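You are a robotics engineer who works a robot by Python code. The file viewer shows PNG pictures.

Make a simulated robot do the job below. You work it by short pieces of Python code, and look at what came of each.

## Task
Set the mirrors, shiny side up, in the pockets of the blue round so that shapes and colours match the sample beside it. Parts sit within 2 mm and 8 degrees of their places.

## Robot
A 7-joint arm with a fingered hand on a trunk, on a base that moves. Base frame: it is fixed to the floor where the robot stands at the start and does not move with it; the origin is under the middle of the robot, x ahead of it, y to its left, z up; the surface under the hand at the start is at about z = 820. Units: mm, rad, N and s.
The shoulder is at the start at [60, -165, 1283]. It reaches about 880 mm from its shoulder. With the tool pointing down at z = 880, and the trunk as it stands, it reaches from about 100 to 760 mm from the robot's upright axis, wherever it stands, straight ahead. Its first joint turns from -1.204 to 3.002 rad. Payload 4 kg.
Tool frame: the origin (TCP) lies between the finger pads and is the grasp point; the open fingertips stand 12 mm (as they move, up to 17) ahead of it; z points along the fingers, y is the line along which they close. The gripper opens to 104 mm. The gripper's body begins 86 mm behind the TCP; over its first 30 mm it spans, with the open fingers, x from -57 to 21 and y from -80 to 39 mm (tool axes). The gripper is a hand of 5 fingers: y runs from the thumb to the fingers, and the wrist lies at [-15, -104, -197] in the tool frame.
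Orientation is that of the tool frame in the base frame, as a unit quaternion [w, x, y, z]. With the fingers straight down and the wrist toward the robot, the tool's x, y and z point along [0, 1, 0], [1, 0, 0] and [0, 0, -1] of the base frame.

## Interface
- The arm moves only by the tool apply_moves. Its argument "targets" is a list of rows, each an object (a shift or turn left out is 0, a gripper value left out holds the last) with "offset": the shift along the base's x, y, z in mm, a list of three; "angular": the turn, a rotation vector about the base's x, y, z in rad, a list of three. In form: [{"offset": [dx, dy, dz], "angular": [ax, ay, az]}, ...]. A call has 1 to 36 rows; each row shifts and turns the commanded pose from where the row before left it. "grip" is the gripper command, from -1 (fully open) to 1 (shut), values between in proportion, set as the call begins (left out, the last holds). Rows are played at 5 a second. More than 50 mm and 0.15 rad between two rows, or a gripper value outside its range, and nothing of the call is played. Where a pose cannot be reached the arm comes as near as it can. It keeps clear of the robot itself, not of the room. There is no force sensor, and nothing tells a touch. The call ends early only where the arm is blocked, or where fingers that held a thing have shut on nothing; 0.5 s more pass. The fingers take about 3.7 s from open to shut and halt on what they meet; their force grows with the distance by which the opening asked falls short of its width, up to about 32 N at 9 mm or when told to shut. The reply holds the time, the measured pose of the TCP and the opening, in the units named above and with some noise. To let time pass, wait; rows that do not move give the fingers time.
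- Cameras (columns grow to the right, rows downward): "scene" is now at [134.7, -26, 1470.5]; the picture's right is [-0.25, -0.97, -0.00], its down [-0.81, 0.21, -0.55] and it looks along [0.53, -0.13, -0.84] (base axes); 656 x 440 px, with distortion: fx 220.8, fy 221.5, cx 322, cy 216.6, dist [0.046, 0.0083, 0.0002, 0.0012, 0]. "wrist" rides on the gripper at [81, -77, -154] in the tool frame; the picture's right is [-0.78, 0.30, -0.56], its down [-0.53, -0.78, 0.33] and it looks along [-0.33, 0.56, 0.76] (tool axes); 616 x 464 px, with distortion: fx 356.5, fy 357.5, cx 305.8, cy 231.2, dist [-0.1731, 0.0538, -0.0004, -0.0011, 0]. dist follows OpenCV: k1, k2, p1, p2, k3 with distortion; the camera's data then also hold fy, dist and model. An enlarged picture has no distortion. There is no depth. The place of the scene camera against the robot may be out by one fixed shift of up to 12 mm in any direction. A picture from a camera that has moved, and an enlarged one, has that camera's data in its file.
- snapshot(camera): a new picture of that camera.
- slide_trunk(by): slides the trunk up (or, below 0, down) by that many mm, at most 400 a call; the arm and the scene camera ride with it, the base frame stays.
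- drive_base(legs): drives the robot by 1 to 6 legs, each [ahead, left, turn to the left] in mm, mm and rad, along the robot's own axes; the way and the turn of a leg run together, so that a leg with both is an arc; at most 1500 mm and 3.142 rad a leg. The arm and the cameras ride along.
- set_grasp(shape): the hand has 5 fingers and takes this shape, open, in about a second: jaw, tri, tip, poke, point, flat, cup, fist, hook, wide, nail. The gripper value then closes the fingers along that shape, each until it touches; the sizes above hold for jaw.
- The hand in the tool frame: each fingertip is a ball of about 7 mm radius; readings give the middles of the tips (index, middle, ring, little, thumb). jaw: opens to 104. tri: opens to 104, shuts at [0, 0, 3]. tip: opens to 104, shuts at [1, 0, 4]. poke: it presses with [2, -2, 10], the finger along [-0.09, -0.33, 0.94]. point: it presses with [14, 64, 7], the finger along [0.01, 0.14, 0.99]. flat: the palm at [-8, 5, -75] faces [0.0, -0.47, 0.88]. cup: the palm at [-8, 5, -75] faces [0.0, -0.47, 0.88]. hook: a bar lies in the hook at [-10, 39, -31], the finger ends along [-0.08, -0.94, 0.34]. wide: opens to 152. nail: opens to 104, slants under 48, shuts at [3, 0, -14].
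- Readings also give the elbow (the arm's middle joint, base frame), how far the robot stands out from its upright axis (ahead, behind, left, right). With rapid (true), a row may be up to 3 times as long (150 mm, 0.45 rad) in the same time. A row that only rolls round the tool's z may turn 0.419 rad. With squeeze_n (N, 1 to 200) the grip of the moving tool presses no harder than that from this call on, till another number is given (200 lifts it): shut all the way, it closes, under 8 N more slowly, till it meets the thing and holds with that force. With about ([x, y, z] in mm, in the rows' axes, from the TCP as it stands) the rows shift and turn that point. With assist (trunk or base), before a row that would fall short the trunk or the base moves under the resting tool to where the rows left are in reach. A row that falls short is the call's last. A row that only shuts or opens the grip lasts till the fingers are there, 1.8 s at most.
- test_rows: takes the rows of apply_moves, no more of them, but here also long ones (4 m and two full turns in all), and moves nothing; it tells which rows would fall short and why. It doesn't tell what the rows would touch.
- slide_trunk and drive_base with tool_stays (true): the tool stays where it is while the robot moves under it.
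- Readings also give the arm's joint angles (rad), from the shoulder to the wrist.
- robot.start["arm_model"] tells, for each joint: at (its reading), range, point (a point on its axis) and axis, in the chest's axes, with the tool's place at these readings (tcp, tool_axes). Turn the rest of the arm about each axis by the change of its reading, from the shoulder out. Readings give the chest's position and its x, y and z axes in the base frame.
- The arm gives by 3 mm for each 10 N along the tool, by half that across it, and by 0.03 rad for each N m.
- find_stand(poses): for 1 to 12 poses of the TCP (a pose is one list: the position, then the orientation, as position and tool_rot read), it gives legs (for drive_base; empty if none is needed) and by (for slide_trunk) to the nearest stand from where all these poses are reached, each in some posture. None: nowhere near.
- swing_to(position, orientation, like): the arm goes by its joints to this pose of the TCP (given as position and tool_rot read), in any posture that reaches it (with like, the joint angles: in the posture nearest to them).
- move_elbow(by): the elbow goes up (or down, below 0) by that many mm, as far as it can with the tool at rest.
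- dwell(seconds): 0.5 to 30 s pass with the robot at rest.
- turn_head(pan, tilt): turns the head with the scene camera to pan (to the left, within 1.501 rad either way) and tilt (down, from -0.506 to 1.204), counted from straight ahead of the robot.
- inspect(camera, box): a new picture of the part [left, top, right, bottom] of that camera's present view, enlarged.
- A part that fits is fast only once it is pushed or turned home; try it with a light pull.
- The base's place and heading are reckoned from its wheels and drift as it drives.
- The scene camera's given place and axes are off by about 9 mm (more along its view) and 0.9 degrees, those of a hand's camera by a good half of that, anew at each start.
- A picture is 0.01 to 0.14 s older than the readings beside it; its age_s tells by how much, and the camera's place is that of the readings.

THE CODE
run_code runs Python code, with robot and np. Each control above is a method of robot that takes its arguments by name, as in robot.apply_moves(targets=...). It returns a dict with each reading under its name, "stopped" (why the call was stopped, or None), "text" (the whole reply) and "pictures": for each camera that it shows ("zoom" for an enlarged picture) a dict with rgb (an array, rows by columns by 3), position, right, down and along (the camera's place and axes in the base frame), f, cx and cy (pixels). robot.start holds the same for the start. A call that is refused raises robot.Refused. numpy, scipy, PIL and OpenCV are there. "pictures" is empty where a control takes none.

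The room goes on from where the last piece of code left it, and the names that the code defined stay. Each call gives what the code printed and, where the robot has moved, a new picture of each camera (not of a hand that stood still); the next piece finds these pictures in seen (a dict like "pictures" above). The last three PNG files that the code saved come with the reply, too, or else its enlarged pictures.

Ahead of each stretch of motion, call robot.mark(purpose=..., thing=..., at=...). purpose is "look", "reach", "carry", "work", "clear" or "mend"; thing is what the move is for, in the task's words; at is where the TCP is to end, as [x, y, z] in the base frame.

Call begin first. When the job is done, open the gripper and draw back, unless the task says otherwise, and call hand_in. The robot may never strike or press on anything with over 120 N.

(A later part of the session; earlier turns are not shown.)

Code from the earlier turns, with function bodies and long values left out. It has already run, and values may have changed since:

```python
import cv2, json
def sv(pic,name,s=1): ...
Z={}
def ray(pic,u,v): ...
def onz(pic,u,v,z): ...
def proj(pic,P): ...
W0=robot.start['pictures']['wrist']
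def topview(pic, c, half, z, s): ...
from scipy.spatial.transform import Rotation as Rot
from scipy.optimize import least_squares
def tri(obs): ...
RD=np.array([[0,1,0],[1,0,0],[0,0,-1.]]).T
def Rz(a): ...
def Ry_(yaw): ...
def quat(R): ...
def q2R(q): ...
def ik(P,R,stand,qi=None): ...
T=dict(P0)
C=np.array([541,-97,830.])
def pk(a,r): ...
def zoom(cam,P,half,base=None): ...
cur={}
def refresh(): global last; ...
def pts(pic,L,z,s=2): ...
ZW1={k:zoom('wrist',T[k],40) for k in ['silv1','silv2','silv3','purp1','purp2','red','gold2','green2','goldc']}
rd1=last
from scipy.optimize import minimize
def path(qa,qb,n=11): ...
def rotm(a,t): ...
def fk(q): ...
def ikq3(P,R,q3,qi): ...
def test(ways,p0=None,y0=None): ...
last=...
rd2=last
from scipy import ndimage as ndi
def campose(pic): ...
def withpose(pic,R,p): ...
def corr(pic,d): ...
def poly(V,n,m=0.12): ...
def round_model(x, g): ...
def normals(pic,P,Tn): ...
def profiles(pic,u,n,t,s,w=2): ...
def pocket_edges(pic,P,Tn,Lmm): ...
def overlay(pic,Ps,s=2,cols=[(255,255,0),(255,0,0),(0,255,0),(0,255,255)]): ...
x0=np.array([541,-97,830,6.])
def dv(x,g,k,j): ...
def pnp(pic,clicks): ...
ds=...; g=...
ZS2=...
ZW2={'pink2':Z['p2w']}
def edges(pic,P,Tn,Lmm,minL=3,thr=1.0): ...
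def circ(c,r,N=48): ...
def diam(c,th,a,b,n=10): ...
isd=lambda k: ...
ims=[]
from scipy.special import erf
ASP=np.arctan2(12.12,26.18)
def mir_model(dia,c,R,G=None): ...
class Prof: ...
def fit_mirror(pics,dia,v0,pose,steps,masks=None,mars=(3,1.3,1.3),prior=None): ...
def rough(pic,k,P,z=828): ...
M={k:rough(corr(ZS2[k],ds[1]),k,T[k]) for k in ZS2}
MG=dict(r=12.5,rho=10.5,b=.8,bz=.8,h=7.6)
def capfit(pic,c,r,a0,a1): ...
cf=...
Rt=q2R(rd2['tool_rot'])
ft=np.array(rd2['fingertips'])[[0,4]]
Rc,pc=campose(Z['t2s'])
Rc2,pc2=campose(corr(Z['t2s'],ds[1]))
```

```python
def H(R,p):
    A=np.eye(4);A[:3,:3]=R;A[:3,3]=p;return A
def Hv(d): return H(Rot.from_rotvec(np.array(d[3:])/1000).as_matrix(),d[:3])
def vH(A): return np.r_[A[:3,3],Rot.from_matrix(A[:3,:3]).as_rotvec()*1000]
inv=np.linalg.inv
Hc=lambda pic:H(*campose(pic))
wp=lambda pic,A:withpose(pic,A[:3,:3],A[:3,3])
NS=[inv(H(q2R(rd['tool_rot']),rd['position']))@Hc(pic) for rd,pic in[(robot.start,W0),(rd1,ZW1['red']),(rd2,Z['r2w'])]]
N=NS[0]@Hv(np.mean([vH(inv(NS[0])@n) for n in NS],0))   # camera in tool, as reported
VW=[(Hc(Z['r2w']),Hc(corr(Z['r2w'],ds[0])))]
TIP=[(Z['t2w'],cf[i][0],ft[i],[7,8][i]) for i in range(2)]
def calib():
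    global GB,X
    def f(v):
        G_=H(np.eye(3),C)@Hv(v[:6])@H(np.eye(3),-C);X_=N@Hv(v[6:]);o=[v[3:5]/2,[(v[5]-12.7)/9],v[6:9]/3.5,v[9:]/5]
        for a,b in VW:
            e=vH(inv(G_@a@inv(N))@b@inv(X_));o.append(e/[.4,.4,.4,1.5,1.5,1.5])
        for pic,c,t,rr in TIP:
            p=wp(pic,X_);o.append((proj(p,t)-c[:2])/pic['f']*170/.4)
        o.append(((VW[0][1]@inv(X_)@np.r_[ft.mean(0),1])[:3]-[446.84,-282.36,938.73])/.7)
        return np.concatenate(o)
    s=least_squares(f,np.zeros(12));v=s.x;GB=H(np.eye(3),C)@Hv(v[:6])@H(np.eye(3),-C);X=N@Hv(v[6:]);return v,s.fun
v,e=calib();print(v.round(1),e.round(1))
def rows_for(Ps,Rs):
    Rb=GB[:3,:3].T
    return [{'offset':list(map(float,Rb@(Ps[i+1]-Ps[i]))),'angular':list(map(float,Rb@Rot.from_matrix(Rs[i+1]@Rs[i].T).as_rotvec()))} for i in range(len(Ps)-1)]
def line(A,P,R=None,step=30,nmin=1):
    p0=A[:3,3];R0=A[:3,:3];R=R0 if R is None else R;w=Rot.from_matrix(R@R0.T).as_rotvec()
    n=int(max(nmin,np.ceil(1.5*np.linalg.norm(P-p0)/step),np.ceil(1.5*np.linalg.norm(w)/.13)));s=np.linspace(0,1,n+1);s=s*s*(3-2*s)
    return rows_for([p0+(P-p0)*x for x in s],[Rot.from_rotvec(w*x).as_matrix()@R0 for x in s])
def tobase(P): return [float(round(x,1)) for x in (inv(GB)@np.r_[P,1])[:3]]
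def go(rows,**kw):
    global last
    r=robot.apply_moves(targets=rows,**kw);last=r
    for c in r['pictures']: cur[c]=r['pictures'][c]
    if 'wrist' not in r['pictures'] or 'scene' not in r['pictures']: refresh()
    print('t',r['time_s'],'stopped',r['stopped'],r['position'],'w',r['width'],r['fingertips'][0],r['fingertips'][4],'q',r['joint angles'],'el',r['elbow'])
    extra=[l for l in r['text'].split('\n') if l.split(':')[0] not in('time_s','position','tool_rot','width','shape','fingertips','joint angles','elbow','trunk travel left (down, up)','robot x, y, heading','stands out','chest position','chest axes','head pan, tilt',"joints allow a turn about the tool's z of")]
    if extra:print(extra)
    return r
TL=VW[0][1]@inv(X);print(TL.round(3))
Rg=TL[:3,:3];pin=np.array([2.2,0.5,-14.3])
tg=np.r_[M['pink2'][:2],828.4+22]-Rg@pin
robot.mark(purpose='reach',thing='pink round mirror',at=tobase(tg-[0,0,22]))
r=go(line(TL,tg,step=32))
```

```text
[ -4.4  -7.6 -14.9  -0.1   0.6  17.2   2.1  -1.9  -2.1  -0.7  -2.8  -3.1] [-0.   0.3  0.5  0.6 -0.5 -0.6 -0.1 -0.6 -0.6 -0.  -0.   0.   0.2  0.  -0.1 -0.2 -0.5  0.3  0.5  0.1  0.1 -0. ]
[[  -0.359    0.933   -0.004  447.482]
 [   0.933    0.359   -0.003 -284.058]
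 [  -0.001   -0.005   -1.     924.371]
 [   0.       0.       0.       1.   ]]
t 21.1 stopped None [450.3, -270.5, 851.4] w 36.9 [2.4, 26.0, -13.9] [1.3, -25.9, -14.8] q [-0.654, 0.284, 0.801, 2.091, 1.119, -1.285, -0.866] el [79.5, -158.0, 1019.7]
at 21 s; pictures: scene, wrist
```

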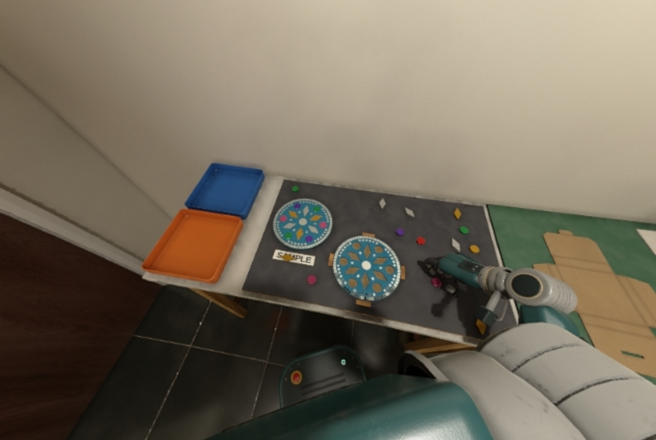

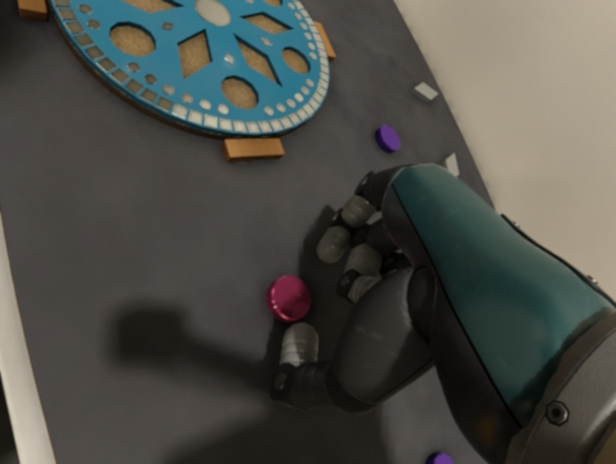

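```python
PM,TM=round_model(x0,g)
PID=np.concatenate([[2*k]*24+[2*k+1]*24 for k in range(6)])   # pocket index j: angle 6+30*j
filled=set()
def pocket(j): return x0[:3]+Rz(np.radians(6+30*j))@np.array([g[2] if j%2 else g[0],0,0])
def loc(pics,A0,Ls=(3,1.5,1,1),w=(.05,.03),skip=(),occ=None):
    A=A0.copy();use=~np.isin(PID,list(filled)+list(skip))
    for L in Ls:
        E=[]
        for p in pics:
            m,n,ok=pocket_edges(wp(p,A),PM,TM,L);ok&=use
            if occ: ok&=occ(wp(p,A),PM)
            E.append((m,n,ok))
        def f(d):
            B=A@Hv(d);o=[(((proj(wp(p,B),PM)-m)*n).sum(1))[ok] for p,(m,n,ok) in zip(pics,E)]
            return np.concatenate(o+[vH(inv(A0)@B)*np.repeat(w,3)])
        s=least_squares(f,np.zeros(6),loss='cauchy' if L<2 else 'soft_l1',f_scale=.4);A=A@Hv(s.x)
    r=s.fun[:-6];return A,len(r),(np.median(np.abs(r)) if len(r) else 0)
def wbox(b): return robot.inspect(camera='wrist',box=[int(x) for x in b])['pictures']['zoom']
def round_pics(A0):
    u=proj(wp(cur['wrist'],A0),PM);dep=(PM-A0[:3,3])@A0[:3,2];cs=dep/np.linalg.norm(PM-A0[:3,3],axis=1)
    ok=(u[:,0]>0)&(u[:,0]<616)&(u[:,1]>0)&(u[:,1]<464)&(cs>.6)&~np.isin(PID,list(filled))&~((u[:,0]>390)&(u[:,1]>180))
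    if ok.sum()<20: return []
    lo=np.maximum(u[ok].min(0)-10,0);hi=np.minimum(u[ok].max(0)+10,[616,464]);return [wbox([*lo,*hi])]
pred=lambda:GB@Hc(cur['wrist'])@inv(N)@X
DS=inv(GB@Hc(Z['r2s']))@Hc(corr(Z['r2s'],ds[1]));SREF=[Hc(Z['r2s']),Hc(corr(Z['r2s'],ds[1]))]
preds=lambda:SREF[1]@inv(SREF[0])@Hc(cur['scene'])
refresh();A0=pred();rp=round_pics(A0);AW,n_,e=loc(rp,A0);print(n_,e,vH(inv(A0@inv(X))@AW@inv(X)).round(2))
sp=zoom('scene',C,90);AS,n_,e=loc([sp],preds(),w=(.5,.3));print(n_,e,vH(inv(preds())@AS).round(2))
zw=wbox([250,230,390,370]);zs=zoom('scene',M['pink2'][:3]+[0,0,10],40)
v,c=fit_mirror([wp(zw,AW)],False,M['pink2'][:3],lambda v:(v,np.eye(3)),[1,1,1]);print('mono',v.round(2),c)
v,c=fit_mirror([wp(zw,AW)],False,M['pink2'][:2],lambda v:(np.r_[v,828.3],np.eye(3)),[1,1]);print('plane',v.round(2),c)
VW.append((Hc(zw),AW));v_,e=calib();print(v_.round(1),e.round(1))
TL=AW@inv(X);print(TL.round(3),(TL@np.r_[pin,1]).round(2))
print(VW[1][0][:3,3]-VW[0][0][:3,3],VW[1][1][:3,3]-VW[0][1][:3,3])
sv(overlay(wp(zw,AW),list(mir_model(False,np.r_[v,828.3],np.eye(3))[0])),'a.png');sv(zs,'b.png',1.5)
```

```text
199 0.22567716986802833 [ 0.84  0.56  0.61  0.09  0.03 -1.19]
288 0.010041384963245595 [ 0.19  0.41 -0.41  0.63 -0.37 -0.01]
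mono [ 448.41 -276.61  828.5 ] -3.1268894606158275
plane [ 448.53 -276.66] -3.1243588998187386
[ -4.4  -7.  -15.    0.7   0.4  17.7   2.   -2.   -2.   -1.2  -2.5  -3.7] [ 0.4  0.2  0.6  0.6 -0.6 -0.6 -0.2 -0.5 -0.7 -1.  -0.6 -0.8  0.2  0.   0.3  1.   0.6  0.8  0.  -0.  -0.4 -0.2 -0.5  0.3  0.5  0.1  0.1 -0. ]
[[  -0.359    0.933   -0.003  448.701]
 [   0.933    0.359   -0.002 -279.536]
 [  -0.001   -0.004   -1.     835.588]
 [   0.       0.       0.       1.   ]] [ 448.42 -277.28  849.88    1.  ]
[  1.1   3.6 -88.2] [  1.11118302   4.47677575 -88.8344581 ]
at 21 s; pictures: a.png, b.png
```

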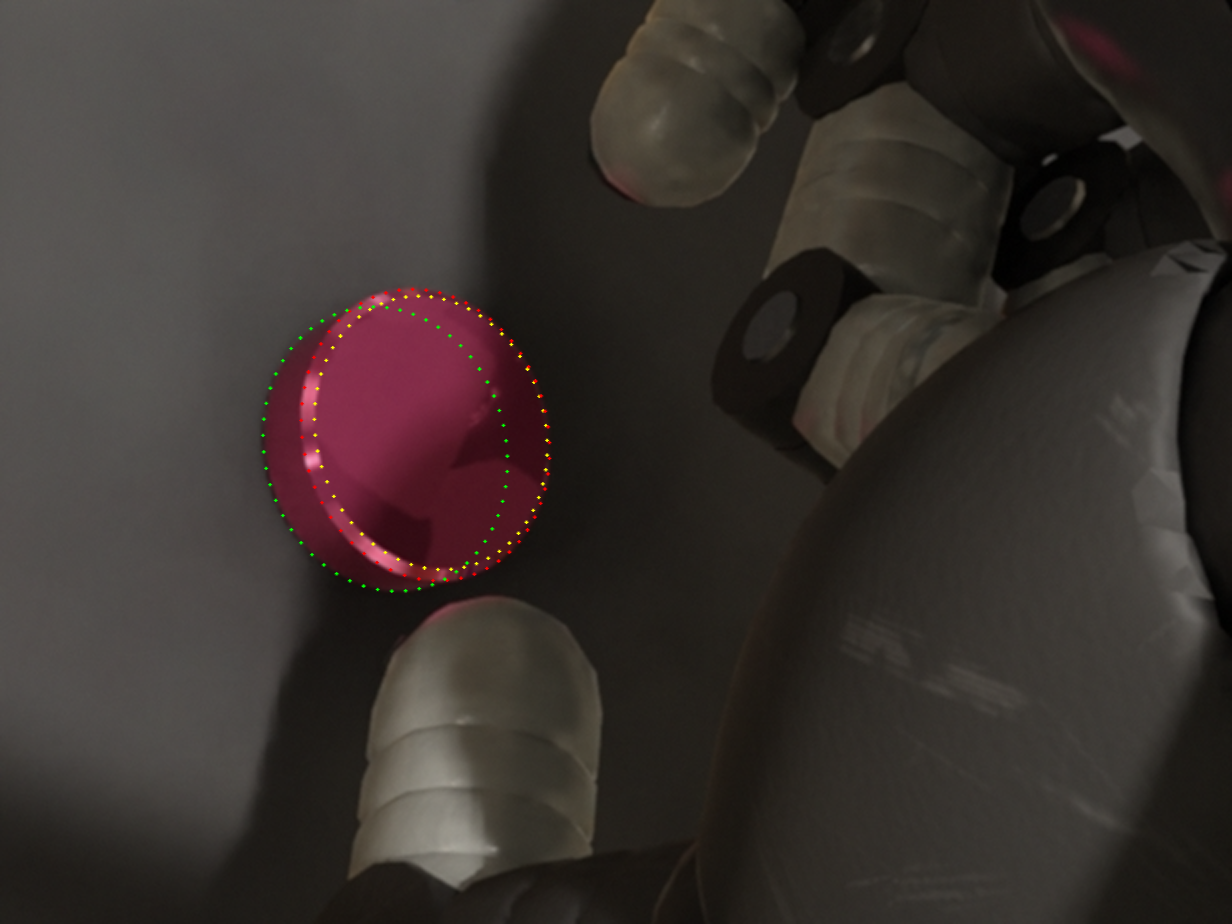

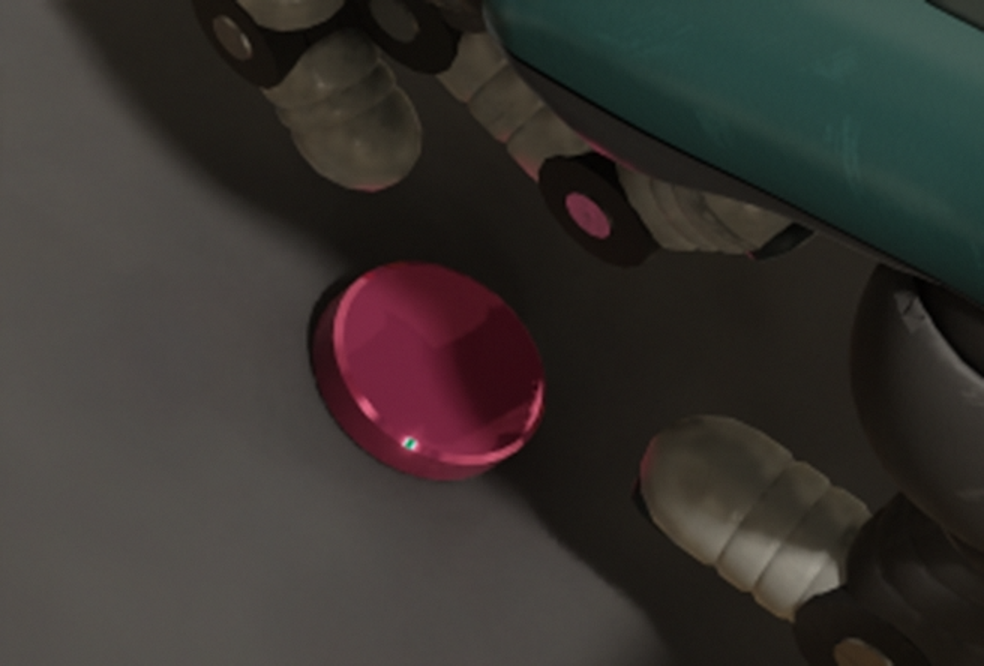

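```python
ZG=829.0
tg=np.r_[M['pink2'][:2],ZG]-TL[:3,:3]@pin
r=go(line(TL,tg,step=12))
r=go([{'offset':[0,0,0]}],grip=1,squeeze_n=5)
refresh();A0=pred();rp=round_pics(A0);AW,n_,e=loc(rp,A0);print(n_,e,vH(inv(A0@inv(X))@AW@inv(X)).round(2))
sp=zoom('scene',C,90);AS,n_,e=loc([sp],preds(),w=(.5,.3));print(n_,e,vH(inv(preds())@AS).round(2))
HB=[262,255,366,333]
zw=wbox(HB);zs=zoom('scene',M['pink2'][:3],30)
v,c=fit_mirror([wp(zw,AW),wp(zs,AS)],False,M['pink2'][:3],lambda v:(v,np.eye(3)),[1,1,1]);print('stereo',v.round(2),c)
TL=AW@inv(X);print((TL@np.r_[pin,1]).round(2),inv(TL)@np.r_[v,1])
sv(overlay(wp(zw,AW),list(mir_model(False,v,np.eye(3))[0])),'a.png');sv(overlay(wp(zs,AS),list(mir_model(False,v,np.eye(3))[0])),'b.png')
```

```text
t 22.0 stopped None [451.1, -269.6, 830.6] w 36.9 [2.4, 26.0, -13.9] [1.3, -25.9, -14.8] q [-0.644, 0.269, 0.768, 2.042, 1.101, -1.246, -0.904] el [82.0, -155.9, 1014.8]
t 23.7 stopped None [450.5, -269.3, 830.1] w 17.3 [3.4, 16.2, -13.2] [2.7, -17.5, -15.8] q [-0.644, 0.271, 0.768, 2.044, 1.101, -1.246, -0.902] el [83.0, -153.0, 1015.1]
154 0.23706184177152906 [-0.26 -0.5   0.29  1.94 -0.13  1.63]
288 0.21666454086094217 [ 0.22  0.44 -0.37  0.68 -0.42 -0.03]
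stereo [ 447.66 -276.6   828.13] -2.566340882597085
[ 449.28 -276.66  829.83    1.  ] [  2.83803838  -0.97897835 -12.59954893   1.        ]
at 24 s; pictures: scene, wrist, a.png, b.png
```

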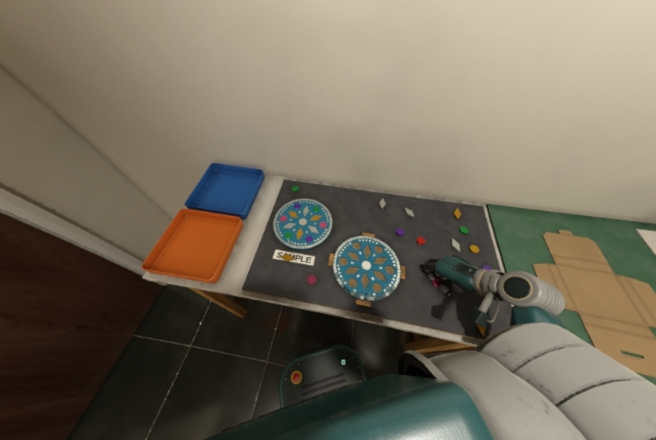

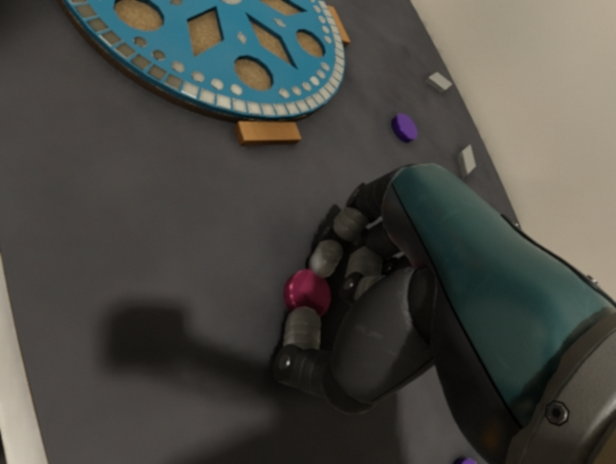

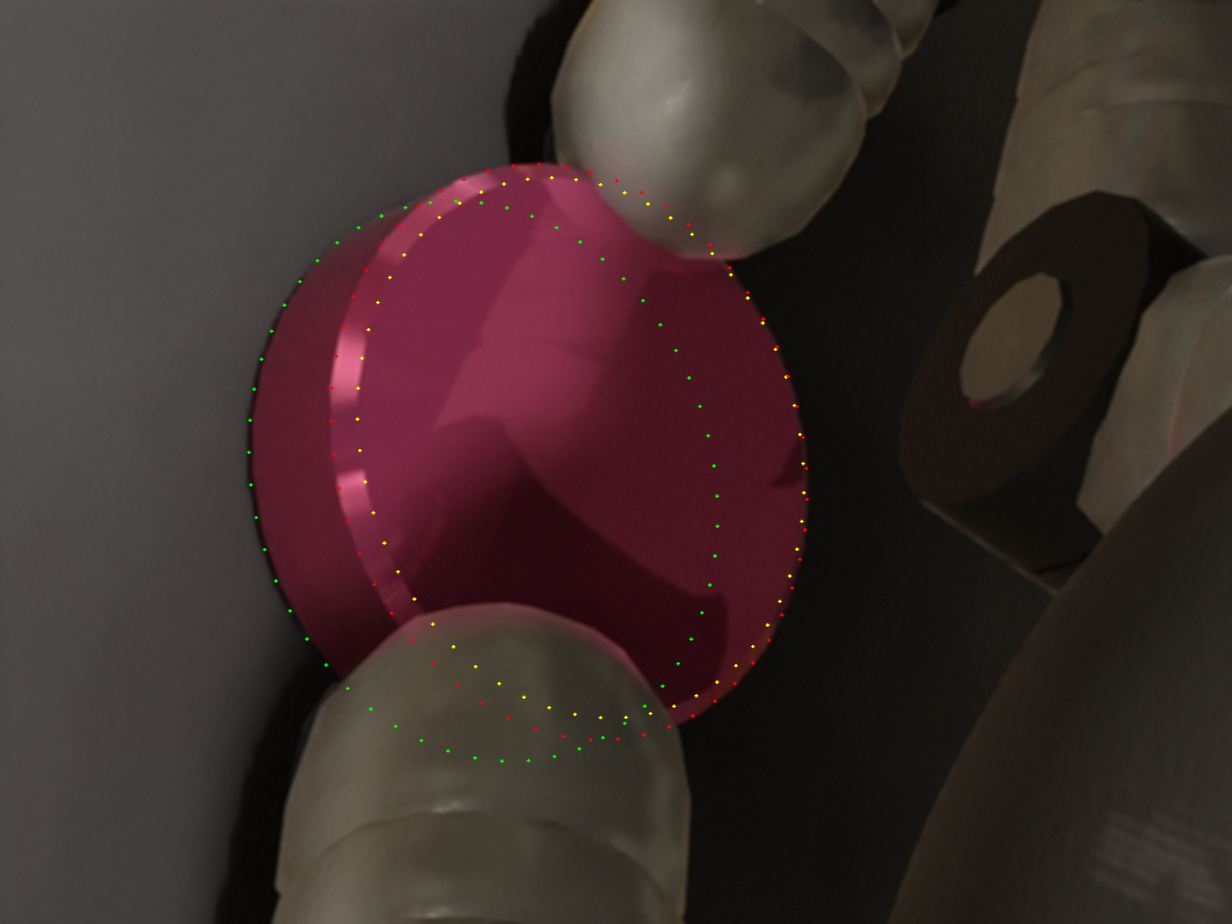

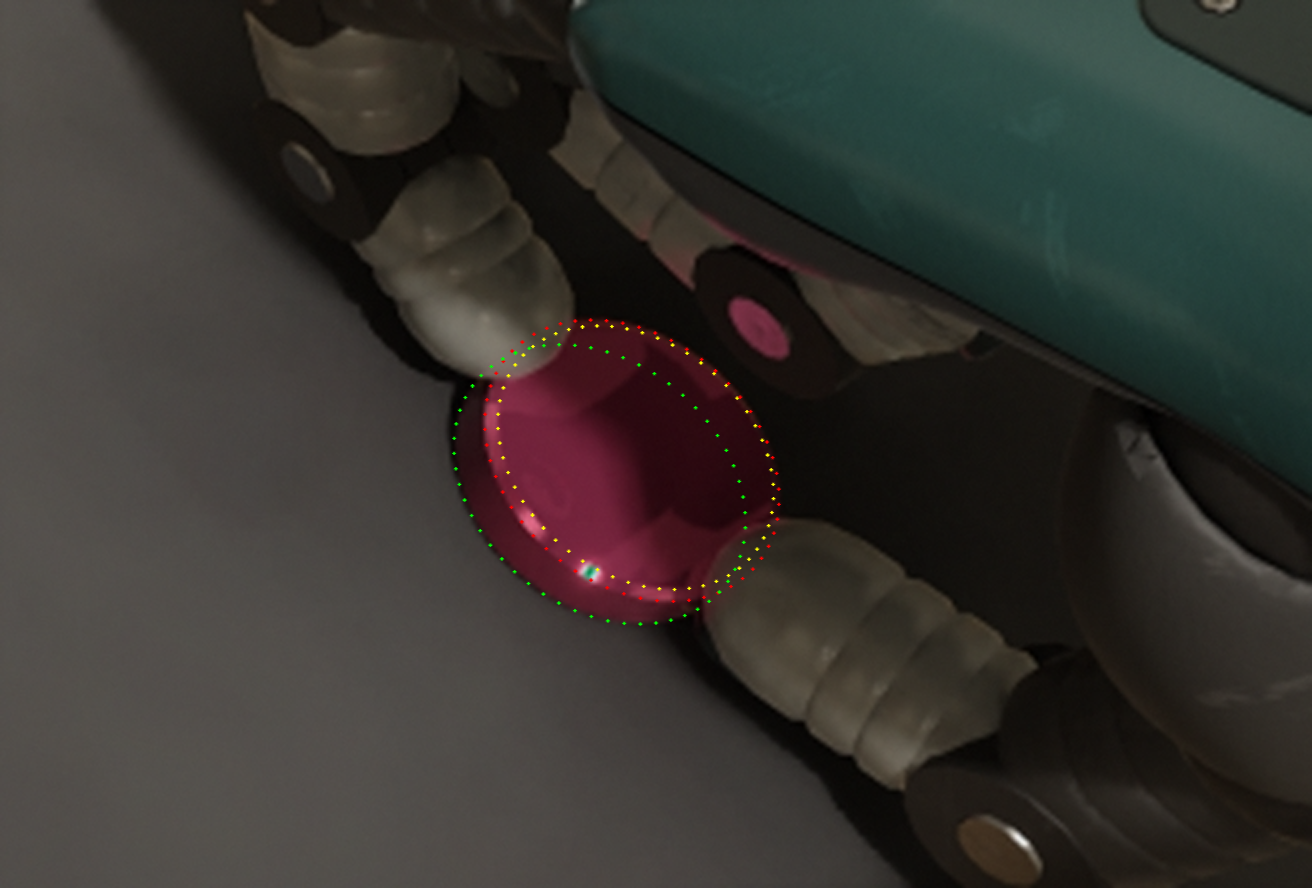

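```python
VW.append((Hc(zw),AW));zw_g=zw;mt0=(inv(TL)@np.r_[v,1])[:3]
robot.mark(purpose='carry',thing='pink round mirror',at=tobase(pocket(8)-[0,0,6]))
r=go([{'offset':[0,0,z]} for z in (5,8,8,6)])
def fmask(TL_):
    ftp=np.array(last['fingertips']);B=[(ftp[0],7.6),(ftp[4],8.8),(ftp[4]+[0,-6,-4],9),(ftp[4]+[0,-12,-8],9.5),(ftp[0]+[0,5,-5],8)]
    def m(pic,L):
        ok=np.ones(L.shape[1],bool)
        for c,rr in B:
            c=(TL_@np.r_[c,1])[:3]-pic['position']
            for P in L[:2]:
                d=P-pic['position'];d/=np.linalg.norm(d,axis=1)[:,None];ok&=np.linalg.norm(np.cross(d,c),axis=1)>rr+.7
        return ok
    return m
def look(skip=(),add=True):
    global AW,AS,TL
    refresh();A0=pred();rp=round_pics(A0);n_=0;AW=A0
    if rp:
        A,n_,e=loc(rp,A0,skip=skip)
        if n_>40: AW=A
        print('wrist',n_,round(e,2),vH(inv(A0@inv(X))@A@inv(X)).round(2))
        if add and n_>140: VW.append((Hc(rp[0]),AW))
    sp=zoom('scene',C,90);AS,n2,e=loc([sp],preds(),w=(.5,.3),skip=skip);print('scene',n2,round(e,2),vH(inv(preds())@AS).round(2))
    TL=AW@inv(X);return n_
def held(dia,v0,box=None,use_scene=True,tilt=True):
    global zw,zs
    zw=wbox(box or ([245,240,385,345] if dia else HB));zs=zoom('scene',np.array(tobase((TL@np.r_[v0[:3],1])[:3]))-[0,0,15],30)
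    def pose(v):
        return (TL@np.r_[v[:3],1])[:3],TL[:3,:3]@Rot.from_rotvec(np.radians([v[3],v[4],0])).as_matrix()@RD.T@Rz(np.radians(v[5] if dia else 0))
    pics=[wp(zw,AW),wp(zs,AS)]
    v,c=fit_mirror(pics[:1+use_scene],dia,v0,pose,[1,1,1,4,4,3][:len(v0)],masks=fmask(TL),prior=lambda w:(w[3]**2+w[4]**2)*(.01 if tilt else 10))
    cc,R=pose(v);print('held',v.round(2),round(c,2),'world',cc.round(2),'normal',R[:,2].round(3),'angle %.2f'%np.degrees(np.arctan2(R[1,0],R[0,0])))
    L=list(mir_model(dia,cc,R)[0]);ims=[]
    for p in pics:
        u=proj(p,cc)*2;ims.append(cv2.getRectSubPix(overlay(p,L),(800,860),(float(np.clip(u[0],400,830)),float(np.clip(u[1],430,455)))))
    sv((np.hstack(ims)/255.)**.75*255,'a.png');return v,cc,R
look();hv,hc,hR=held(False,np.r_[mt0,0,0])
```

```text
t 24.9 stopped None [450.4, -269.9, 858.6] w 17.6 [3.4, 16.2, -13.2] [2.7, -17.5, -15.8] q [-0.661, 0.293, 0.805, 2.108, 1.122, -1.29, -0.843] el [79.0, -160.8, 1019.2]
wrist 212 0.23 [-0.64 -0.59  0.4   1.46 -0.17 -0.37]
scene 288 0.24 [ 0.19  0.41 -0.4   0.57 -0.42  0.02]
held [  2.9   -0.73 -12.58   0.59   0.3 ] -3.14 world [ 447.83 -276.18  854.55] normal [0.015 0.001 1.   ] angle 20.97
at 25 s; pictures: scene, wrist, a.png
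```

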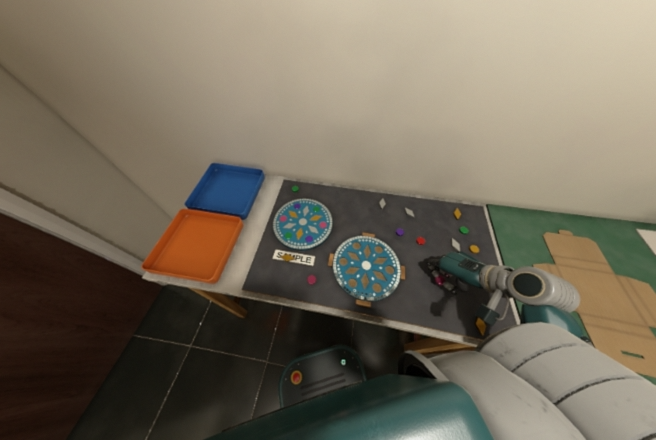

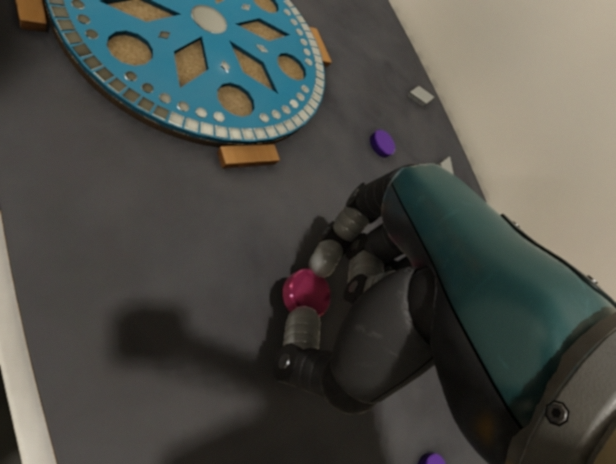

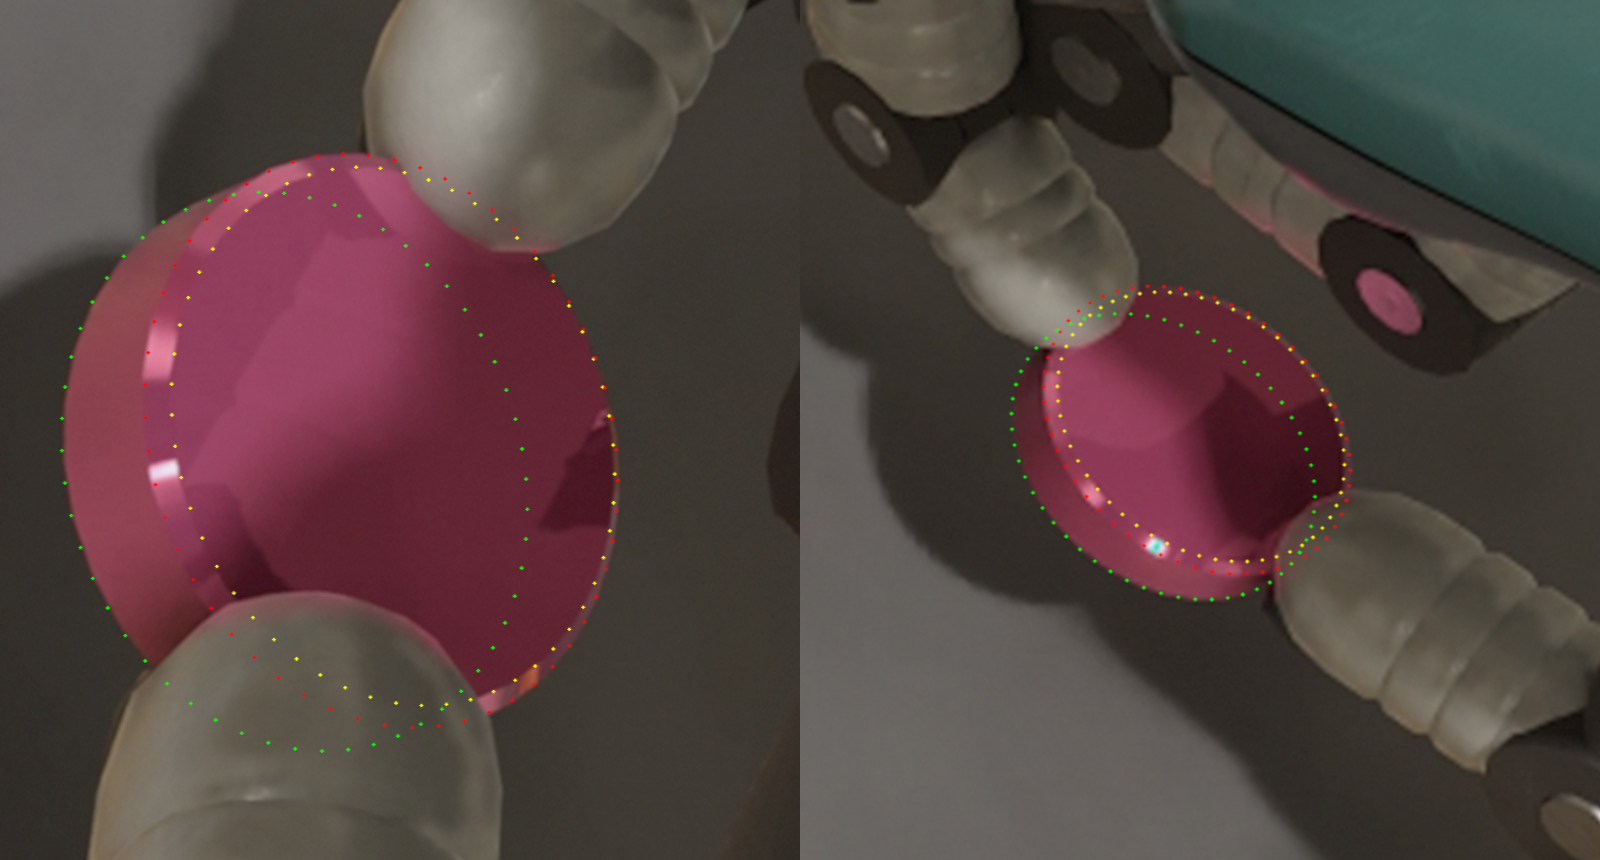

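```python
def arc(A,P,R,zsafe,step=38,lift=()):
    # Bezier: straight up at the start, straight down at the end; zsafe is for the TCP
    p0=A[:3,3].copy();R0=A[:3,:3];w=Rot.from_matrix(R@R0.T).as_rotvec();Ps=[p0.copy()];Rs=[R0]
    for z in lift: p0=p0+[0,0,z];Ps.append(p0);Rs.append(R0)
    c1=np.r_[p0[:2],max(p0[2],zsafe)];c2=np.r_[P[:2],max(P[2],zsafe)]
    n=int(max(4,np.ceil(1.5*np.linalg.norm(P-p0)/step),np.ceil(1.5*np.linalg.norm(w)/.14)))
    for s in np.linspace(0,1,n+1)[1:]:
        Ps.append((1-s)**3*p0+3*s*(1-s)**2*c1+3*s*s*(1-s)*c2+s**3*P);Rs.append(Rot.from_rotvec(w*s*s*(3-2*s)).as_matrix()@R0)
    return rows_for(Ps,Rs)
v_,e=calib();TL=AW@inv(X);hv[:3]=(inv(TL)@np.r_[hc,1])[:3]
R=Ry_(np.radians(42));tg=pocket(8)+[0,0,8+4]-R@hv[:3]
r=go(arc(TL,tg,R,850,step=34))
look(skip=[8]);hv,hc,hR=held(False,hv);print('to pocket',(pocket(8)-hc).round(2))
```

```text
t 26.7 stopped None [517.3, -153.7, 845.6] w 17.5 [3.4, 16.2, -13.2] [2.7, -17.5, -15.8] q [-0.485, 0.368, 0.429, 2.138, 1.004, -1.335, -0.86] el [135.5, -177.5, 997.8]
wrist 216 0.22 [-1.18  0.75 -0.32  1.87 -1.59 -0.81]
scene 242 0.12 [ 0.05  0.19 -0.48  0.36 -0.29  0.09]
held [  2.85  -0.58 -12.32   0.64  -0.22] -2.74 world [ 512.83 -160.76  841.8 ] normal [0.004 0.006 1.   ] angle 42.03
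to pocket [ -0.3   -0.19 -11.8 ]
at 27 s; pictures: scene, wrist, a.png
```

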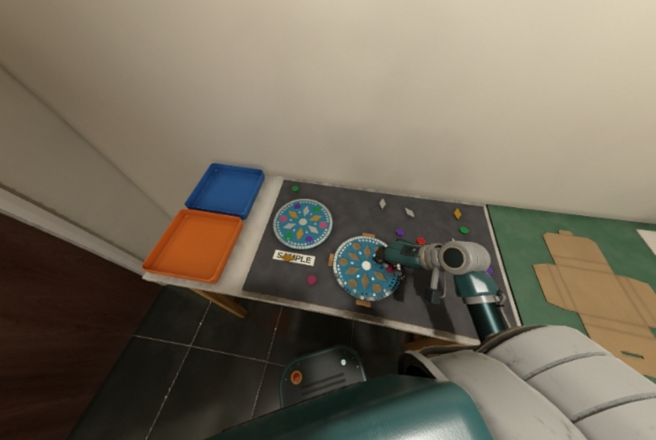

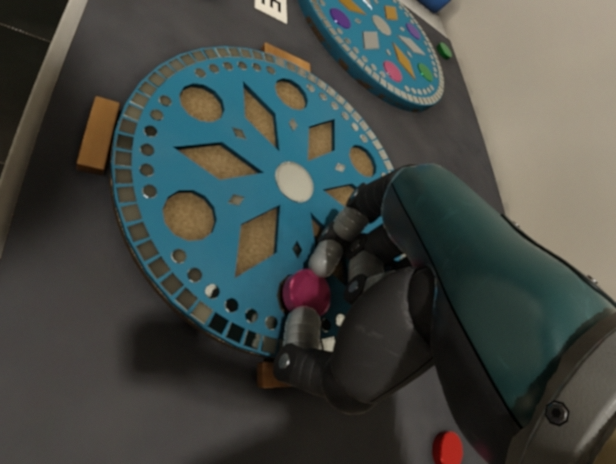

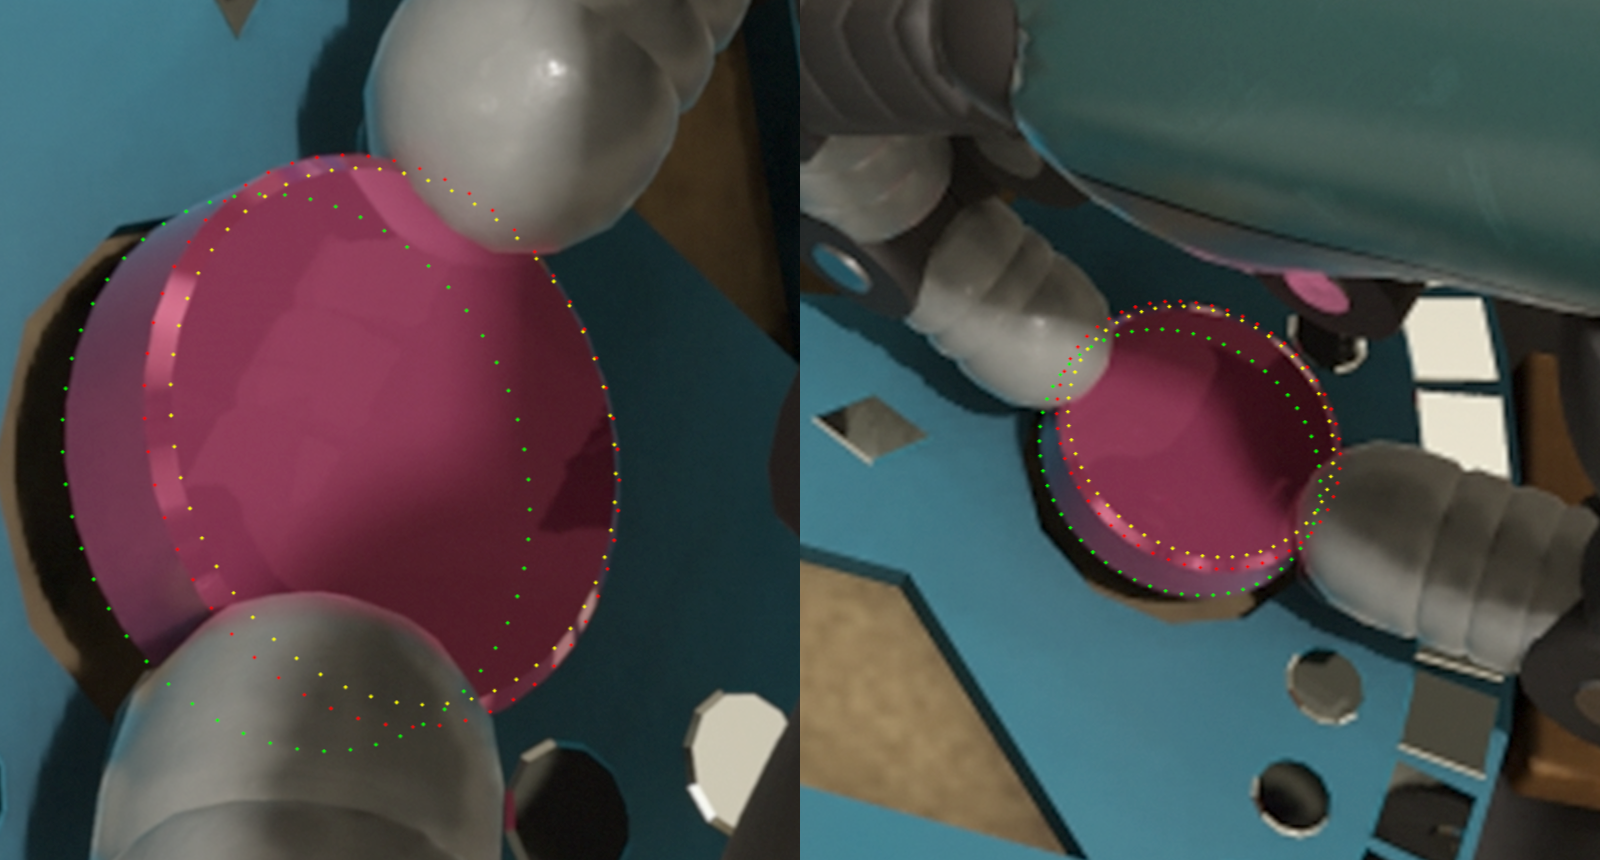

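```python
def lower(j,ztop=836.3,dyaw=0):
    d=GB[:3,:3].T@(np.r_[pocket(j)[:2],ztop]-hc)
    rows=[{'offset':[float(d[0]*a),float(d[1]*a),float(d[2]*b)],'angular':[0,0,float(np.radians(dyaw)*a)]} for a,b in[(1,.35),(0,.4),(0,.25)]]
    return go(rows)
r=lower(8)
look(skip=[8]);hv,hc,hR=held(False,hv);print('to pocket',(pocket(8)-hc).round(2))
```

```text
t 27.5 stopped None [518.7, -156.2, 840.3] w 17.5 [3.4, 16.2, -13.2] [2.7, -17.5, -15.8] q [-0.483, 0.365, 0.422, 2.122, 1.002, -1.323, -0.873] el [136.5, -176.8, 994.6]
wrist 216 0.04 [-0.99  0.42 -0.03  1.44 -0.04 -0.01]
scene 243 0.0 [ 0.11  0.22 -0.46  0.37 -0.3   0.13]
held [  3.26  -0.93 -12.26  -0.84  -1.87] -2.62 world [ 512.89 -160.76  836.07] normal [-0.035  0.007  0.999] angle 42.02
to pocket [-0.36 -0.19 -6.07]
at 28 s; pictures: scene, wrist, a.png
```

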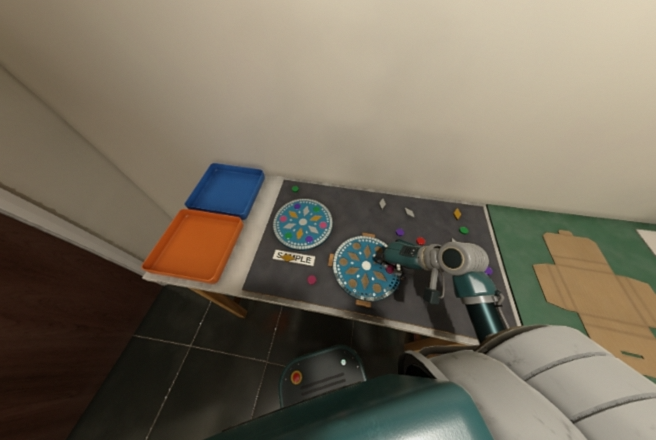

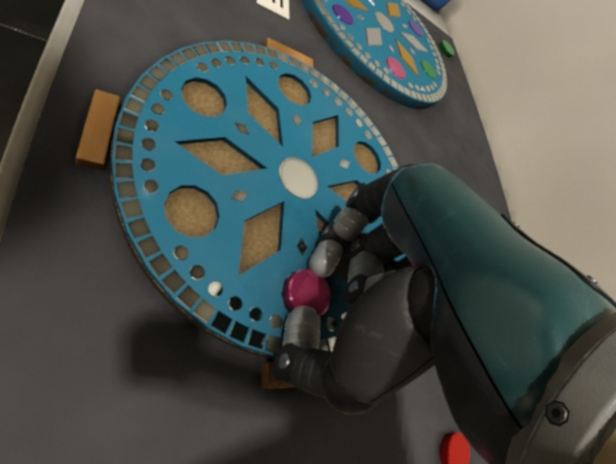

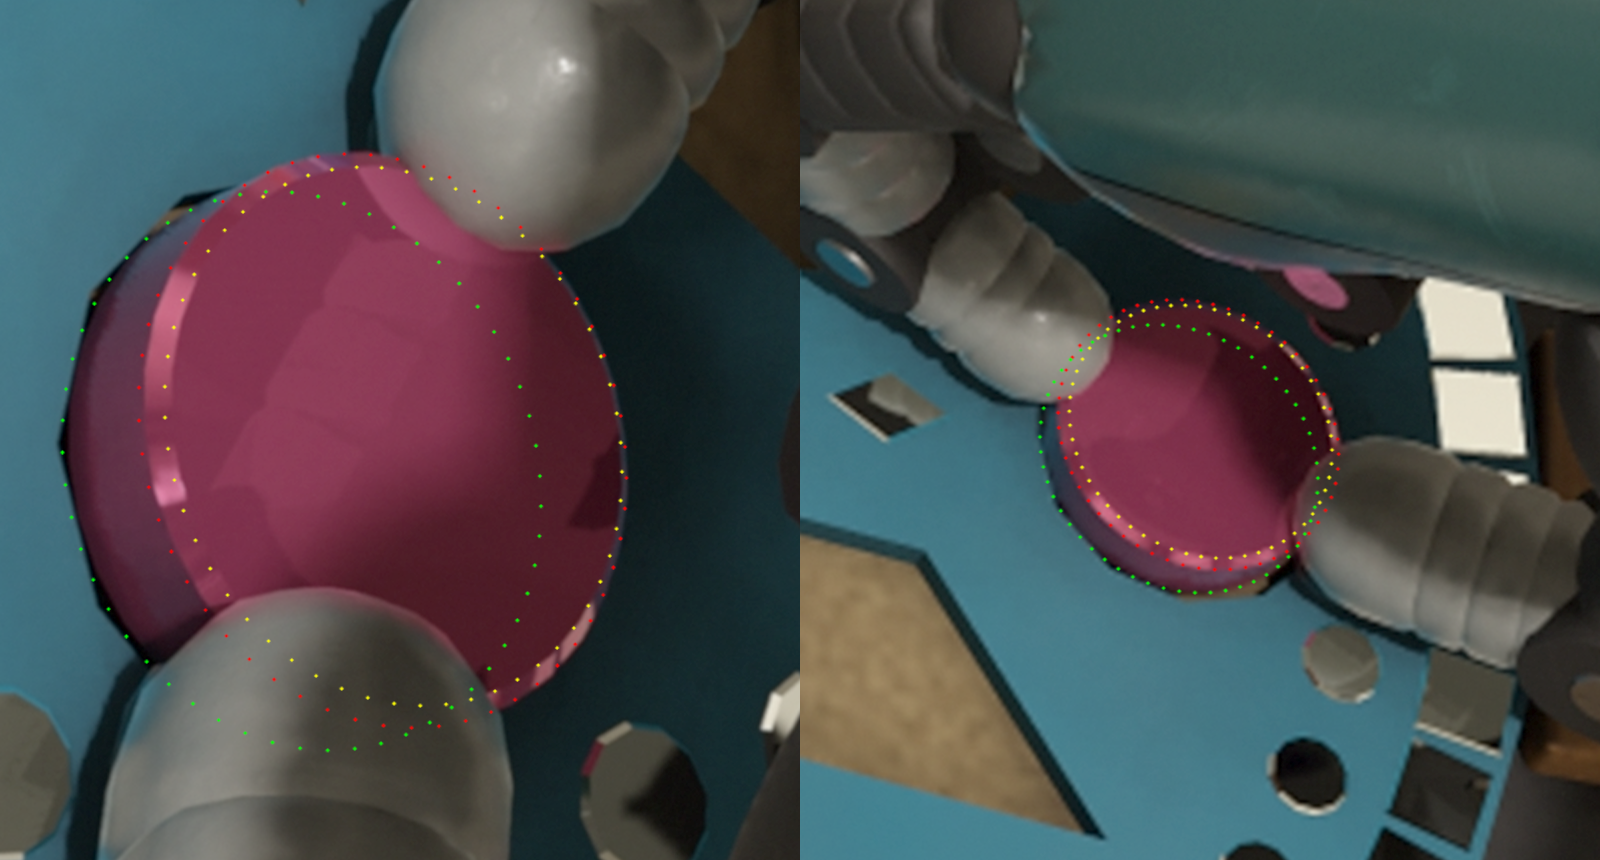

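```python
def gw(w): return 1-2*w/104
def seated(j,name='b.png'):
    dia=j%2==1;P=pocket(j)+[0,0,4]
    u=proj(wp(cur['wrist'],AW),P);pics=[]
    if 20<u[0]<380 and 20<u[1]<440 and (P-AW[:3,3])@AW[:3,2]>50:
        hw=70 if dia else 52;u=np.clip(u,[hw,hw*.75],[616-hw,464-hw*.75]);pics.append(wp(wbox([u[0]-hw,u[1]-hw*.75,u[0]+hw,u[1]+hw*.75]),AW))
    pics.append(wp(zoom('scene',np.array(tobase(P))-[0,0,15],30),AS))
    def pose(v):
        G=dict(MG);G['h']=max(2,v[2]-830+.3)
        return np.r_[P[:2]+v[:2],v[2]],Rot.from_rotvec(np.radians([v[3],v[4],0])).as_matrix()@Rz(np.radians(6+30*j+(v[5] if dia else 0))),G
    v,c=fit_mirror(pics[:USE],dia,[0,0,ZS_,0,0,0][:5+dia],pose,[.6,.6,1,3,3,2][:5+dia],masks=fmask(TL),mars=(1.9,1.3),prior=lambda w:(w[3]**2+w[4]**2)*.03)
    print('seated',j,v.round(2),round(c,2));L=list(mir_model(dia,*pose(v))[0][:2]);ims=[]
    for p in pics:
        u=proj(p,P)*2;ims.append(cv2.getRectSubPix(overlay(p,L),(800,860),(float(np.clip(u[0],400,830)),float(np.clip(u[1],430,455)))))
    sv((np.hstack(ims)/255.)**.75*255,name);return v
ZS_=834;USE=2
robot.mark(purpose='clear',thing='pink round mirror',at=tobase(TL[:3,3]+[0,0,20]))
r=go([{'offset':[0,0,0]}],grip=gw(32))
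filled.add(8);look(add=False);v=seated(8)
```

```text
t 29.7 stopped None [517.7, -154.9, 839.3] w 32.1 [2.0, 22.9, -13.9] [2.1, -23.4, -14.9] q [-0.487, 0.365, 0.424, 2.122, 1.004, -1.321, -0.874] el [136.5, -176.8, 994.6]
wrist 210 0.24 [-2.47  0.9  -1.18 -0.96 -0.61 -0.42]
scene 244 0.24 [ 0.14  0.12 -0.44  0.27 -0.39  0.2 ]
seated 8 [ -0.19   0.27 833.9   -1.66  -5.44] -2.37
at 30 s; pictures: scene, wrist, b.png
```

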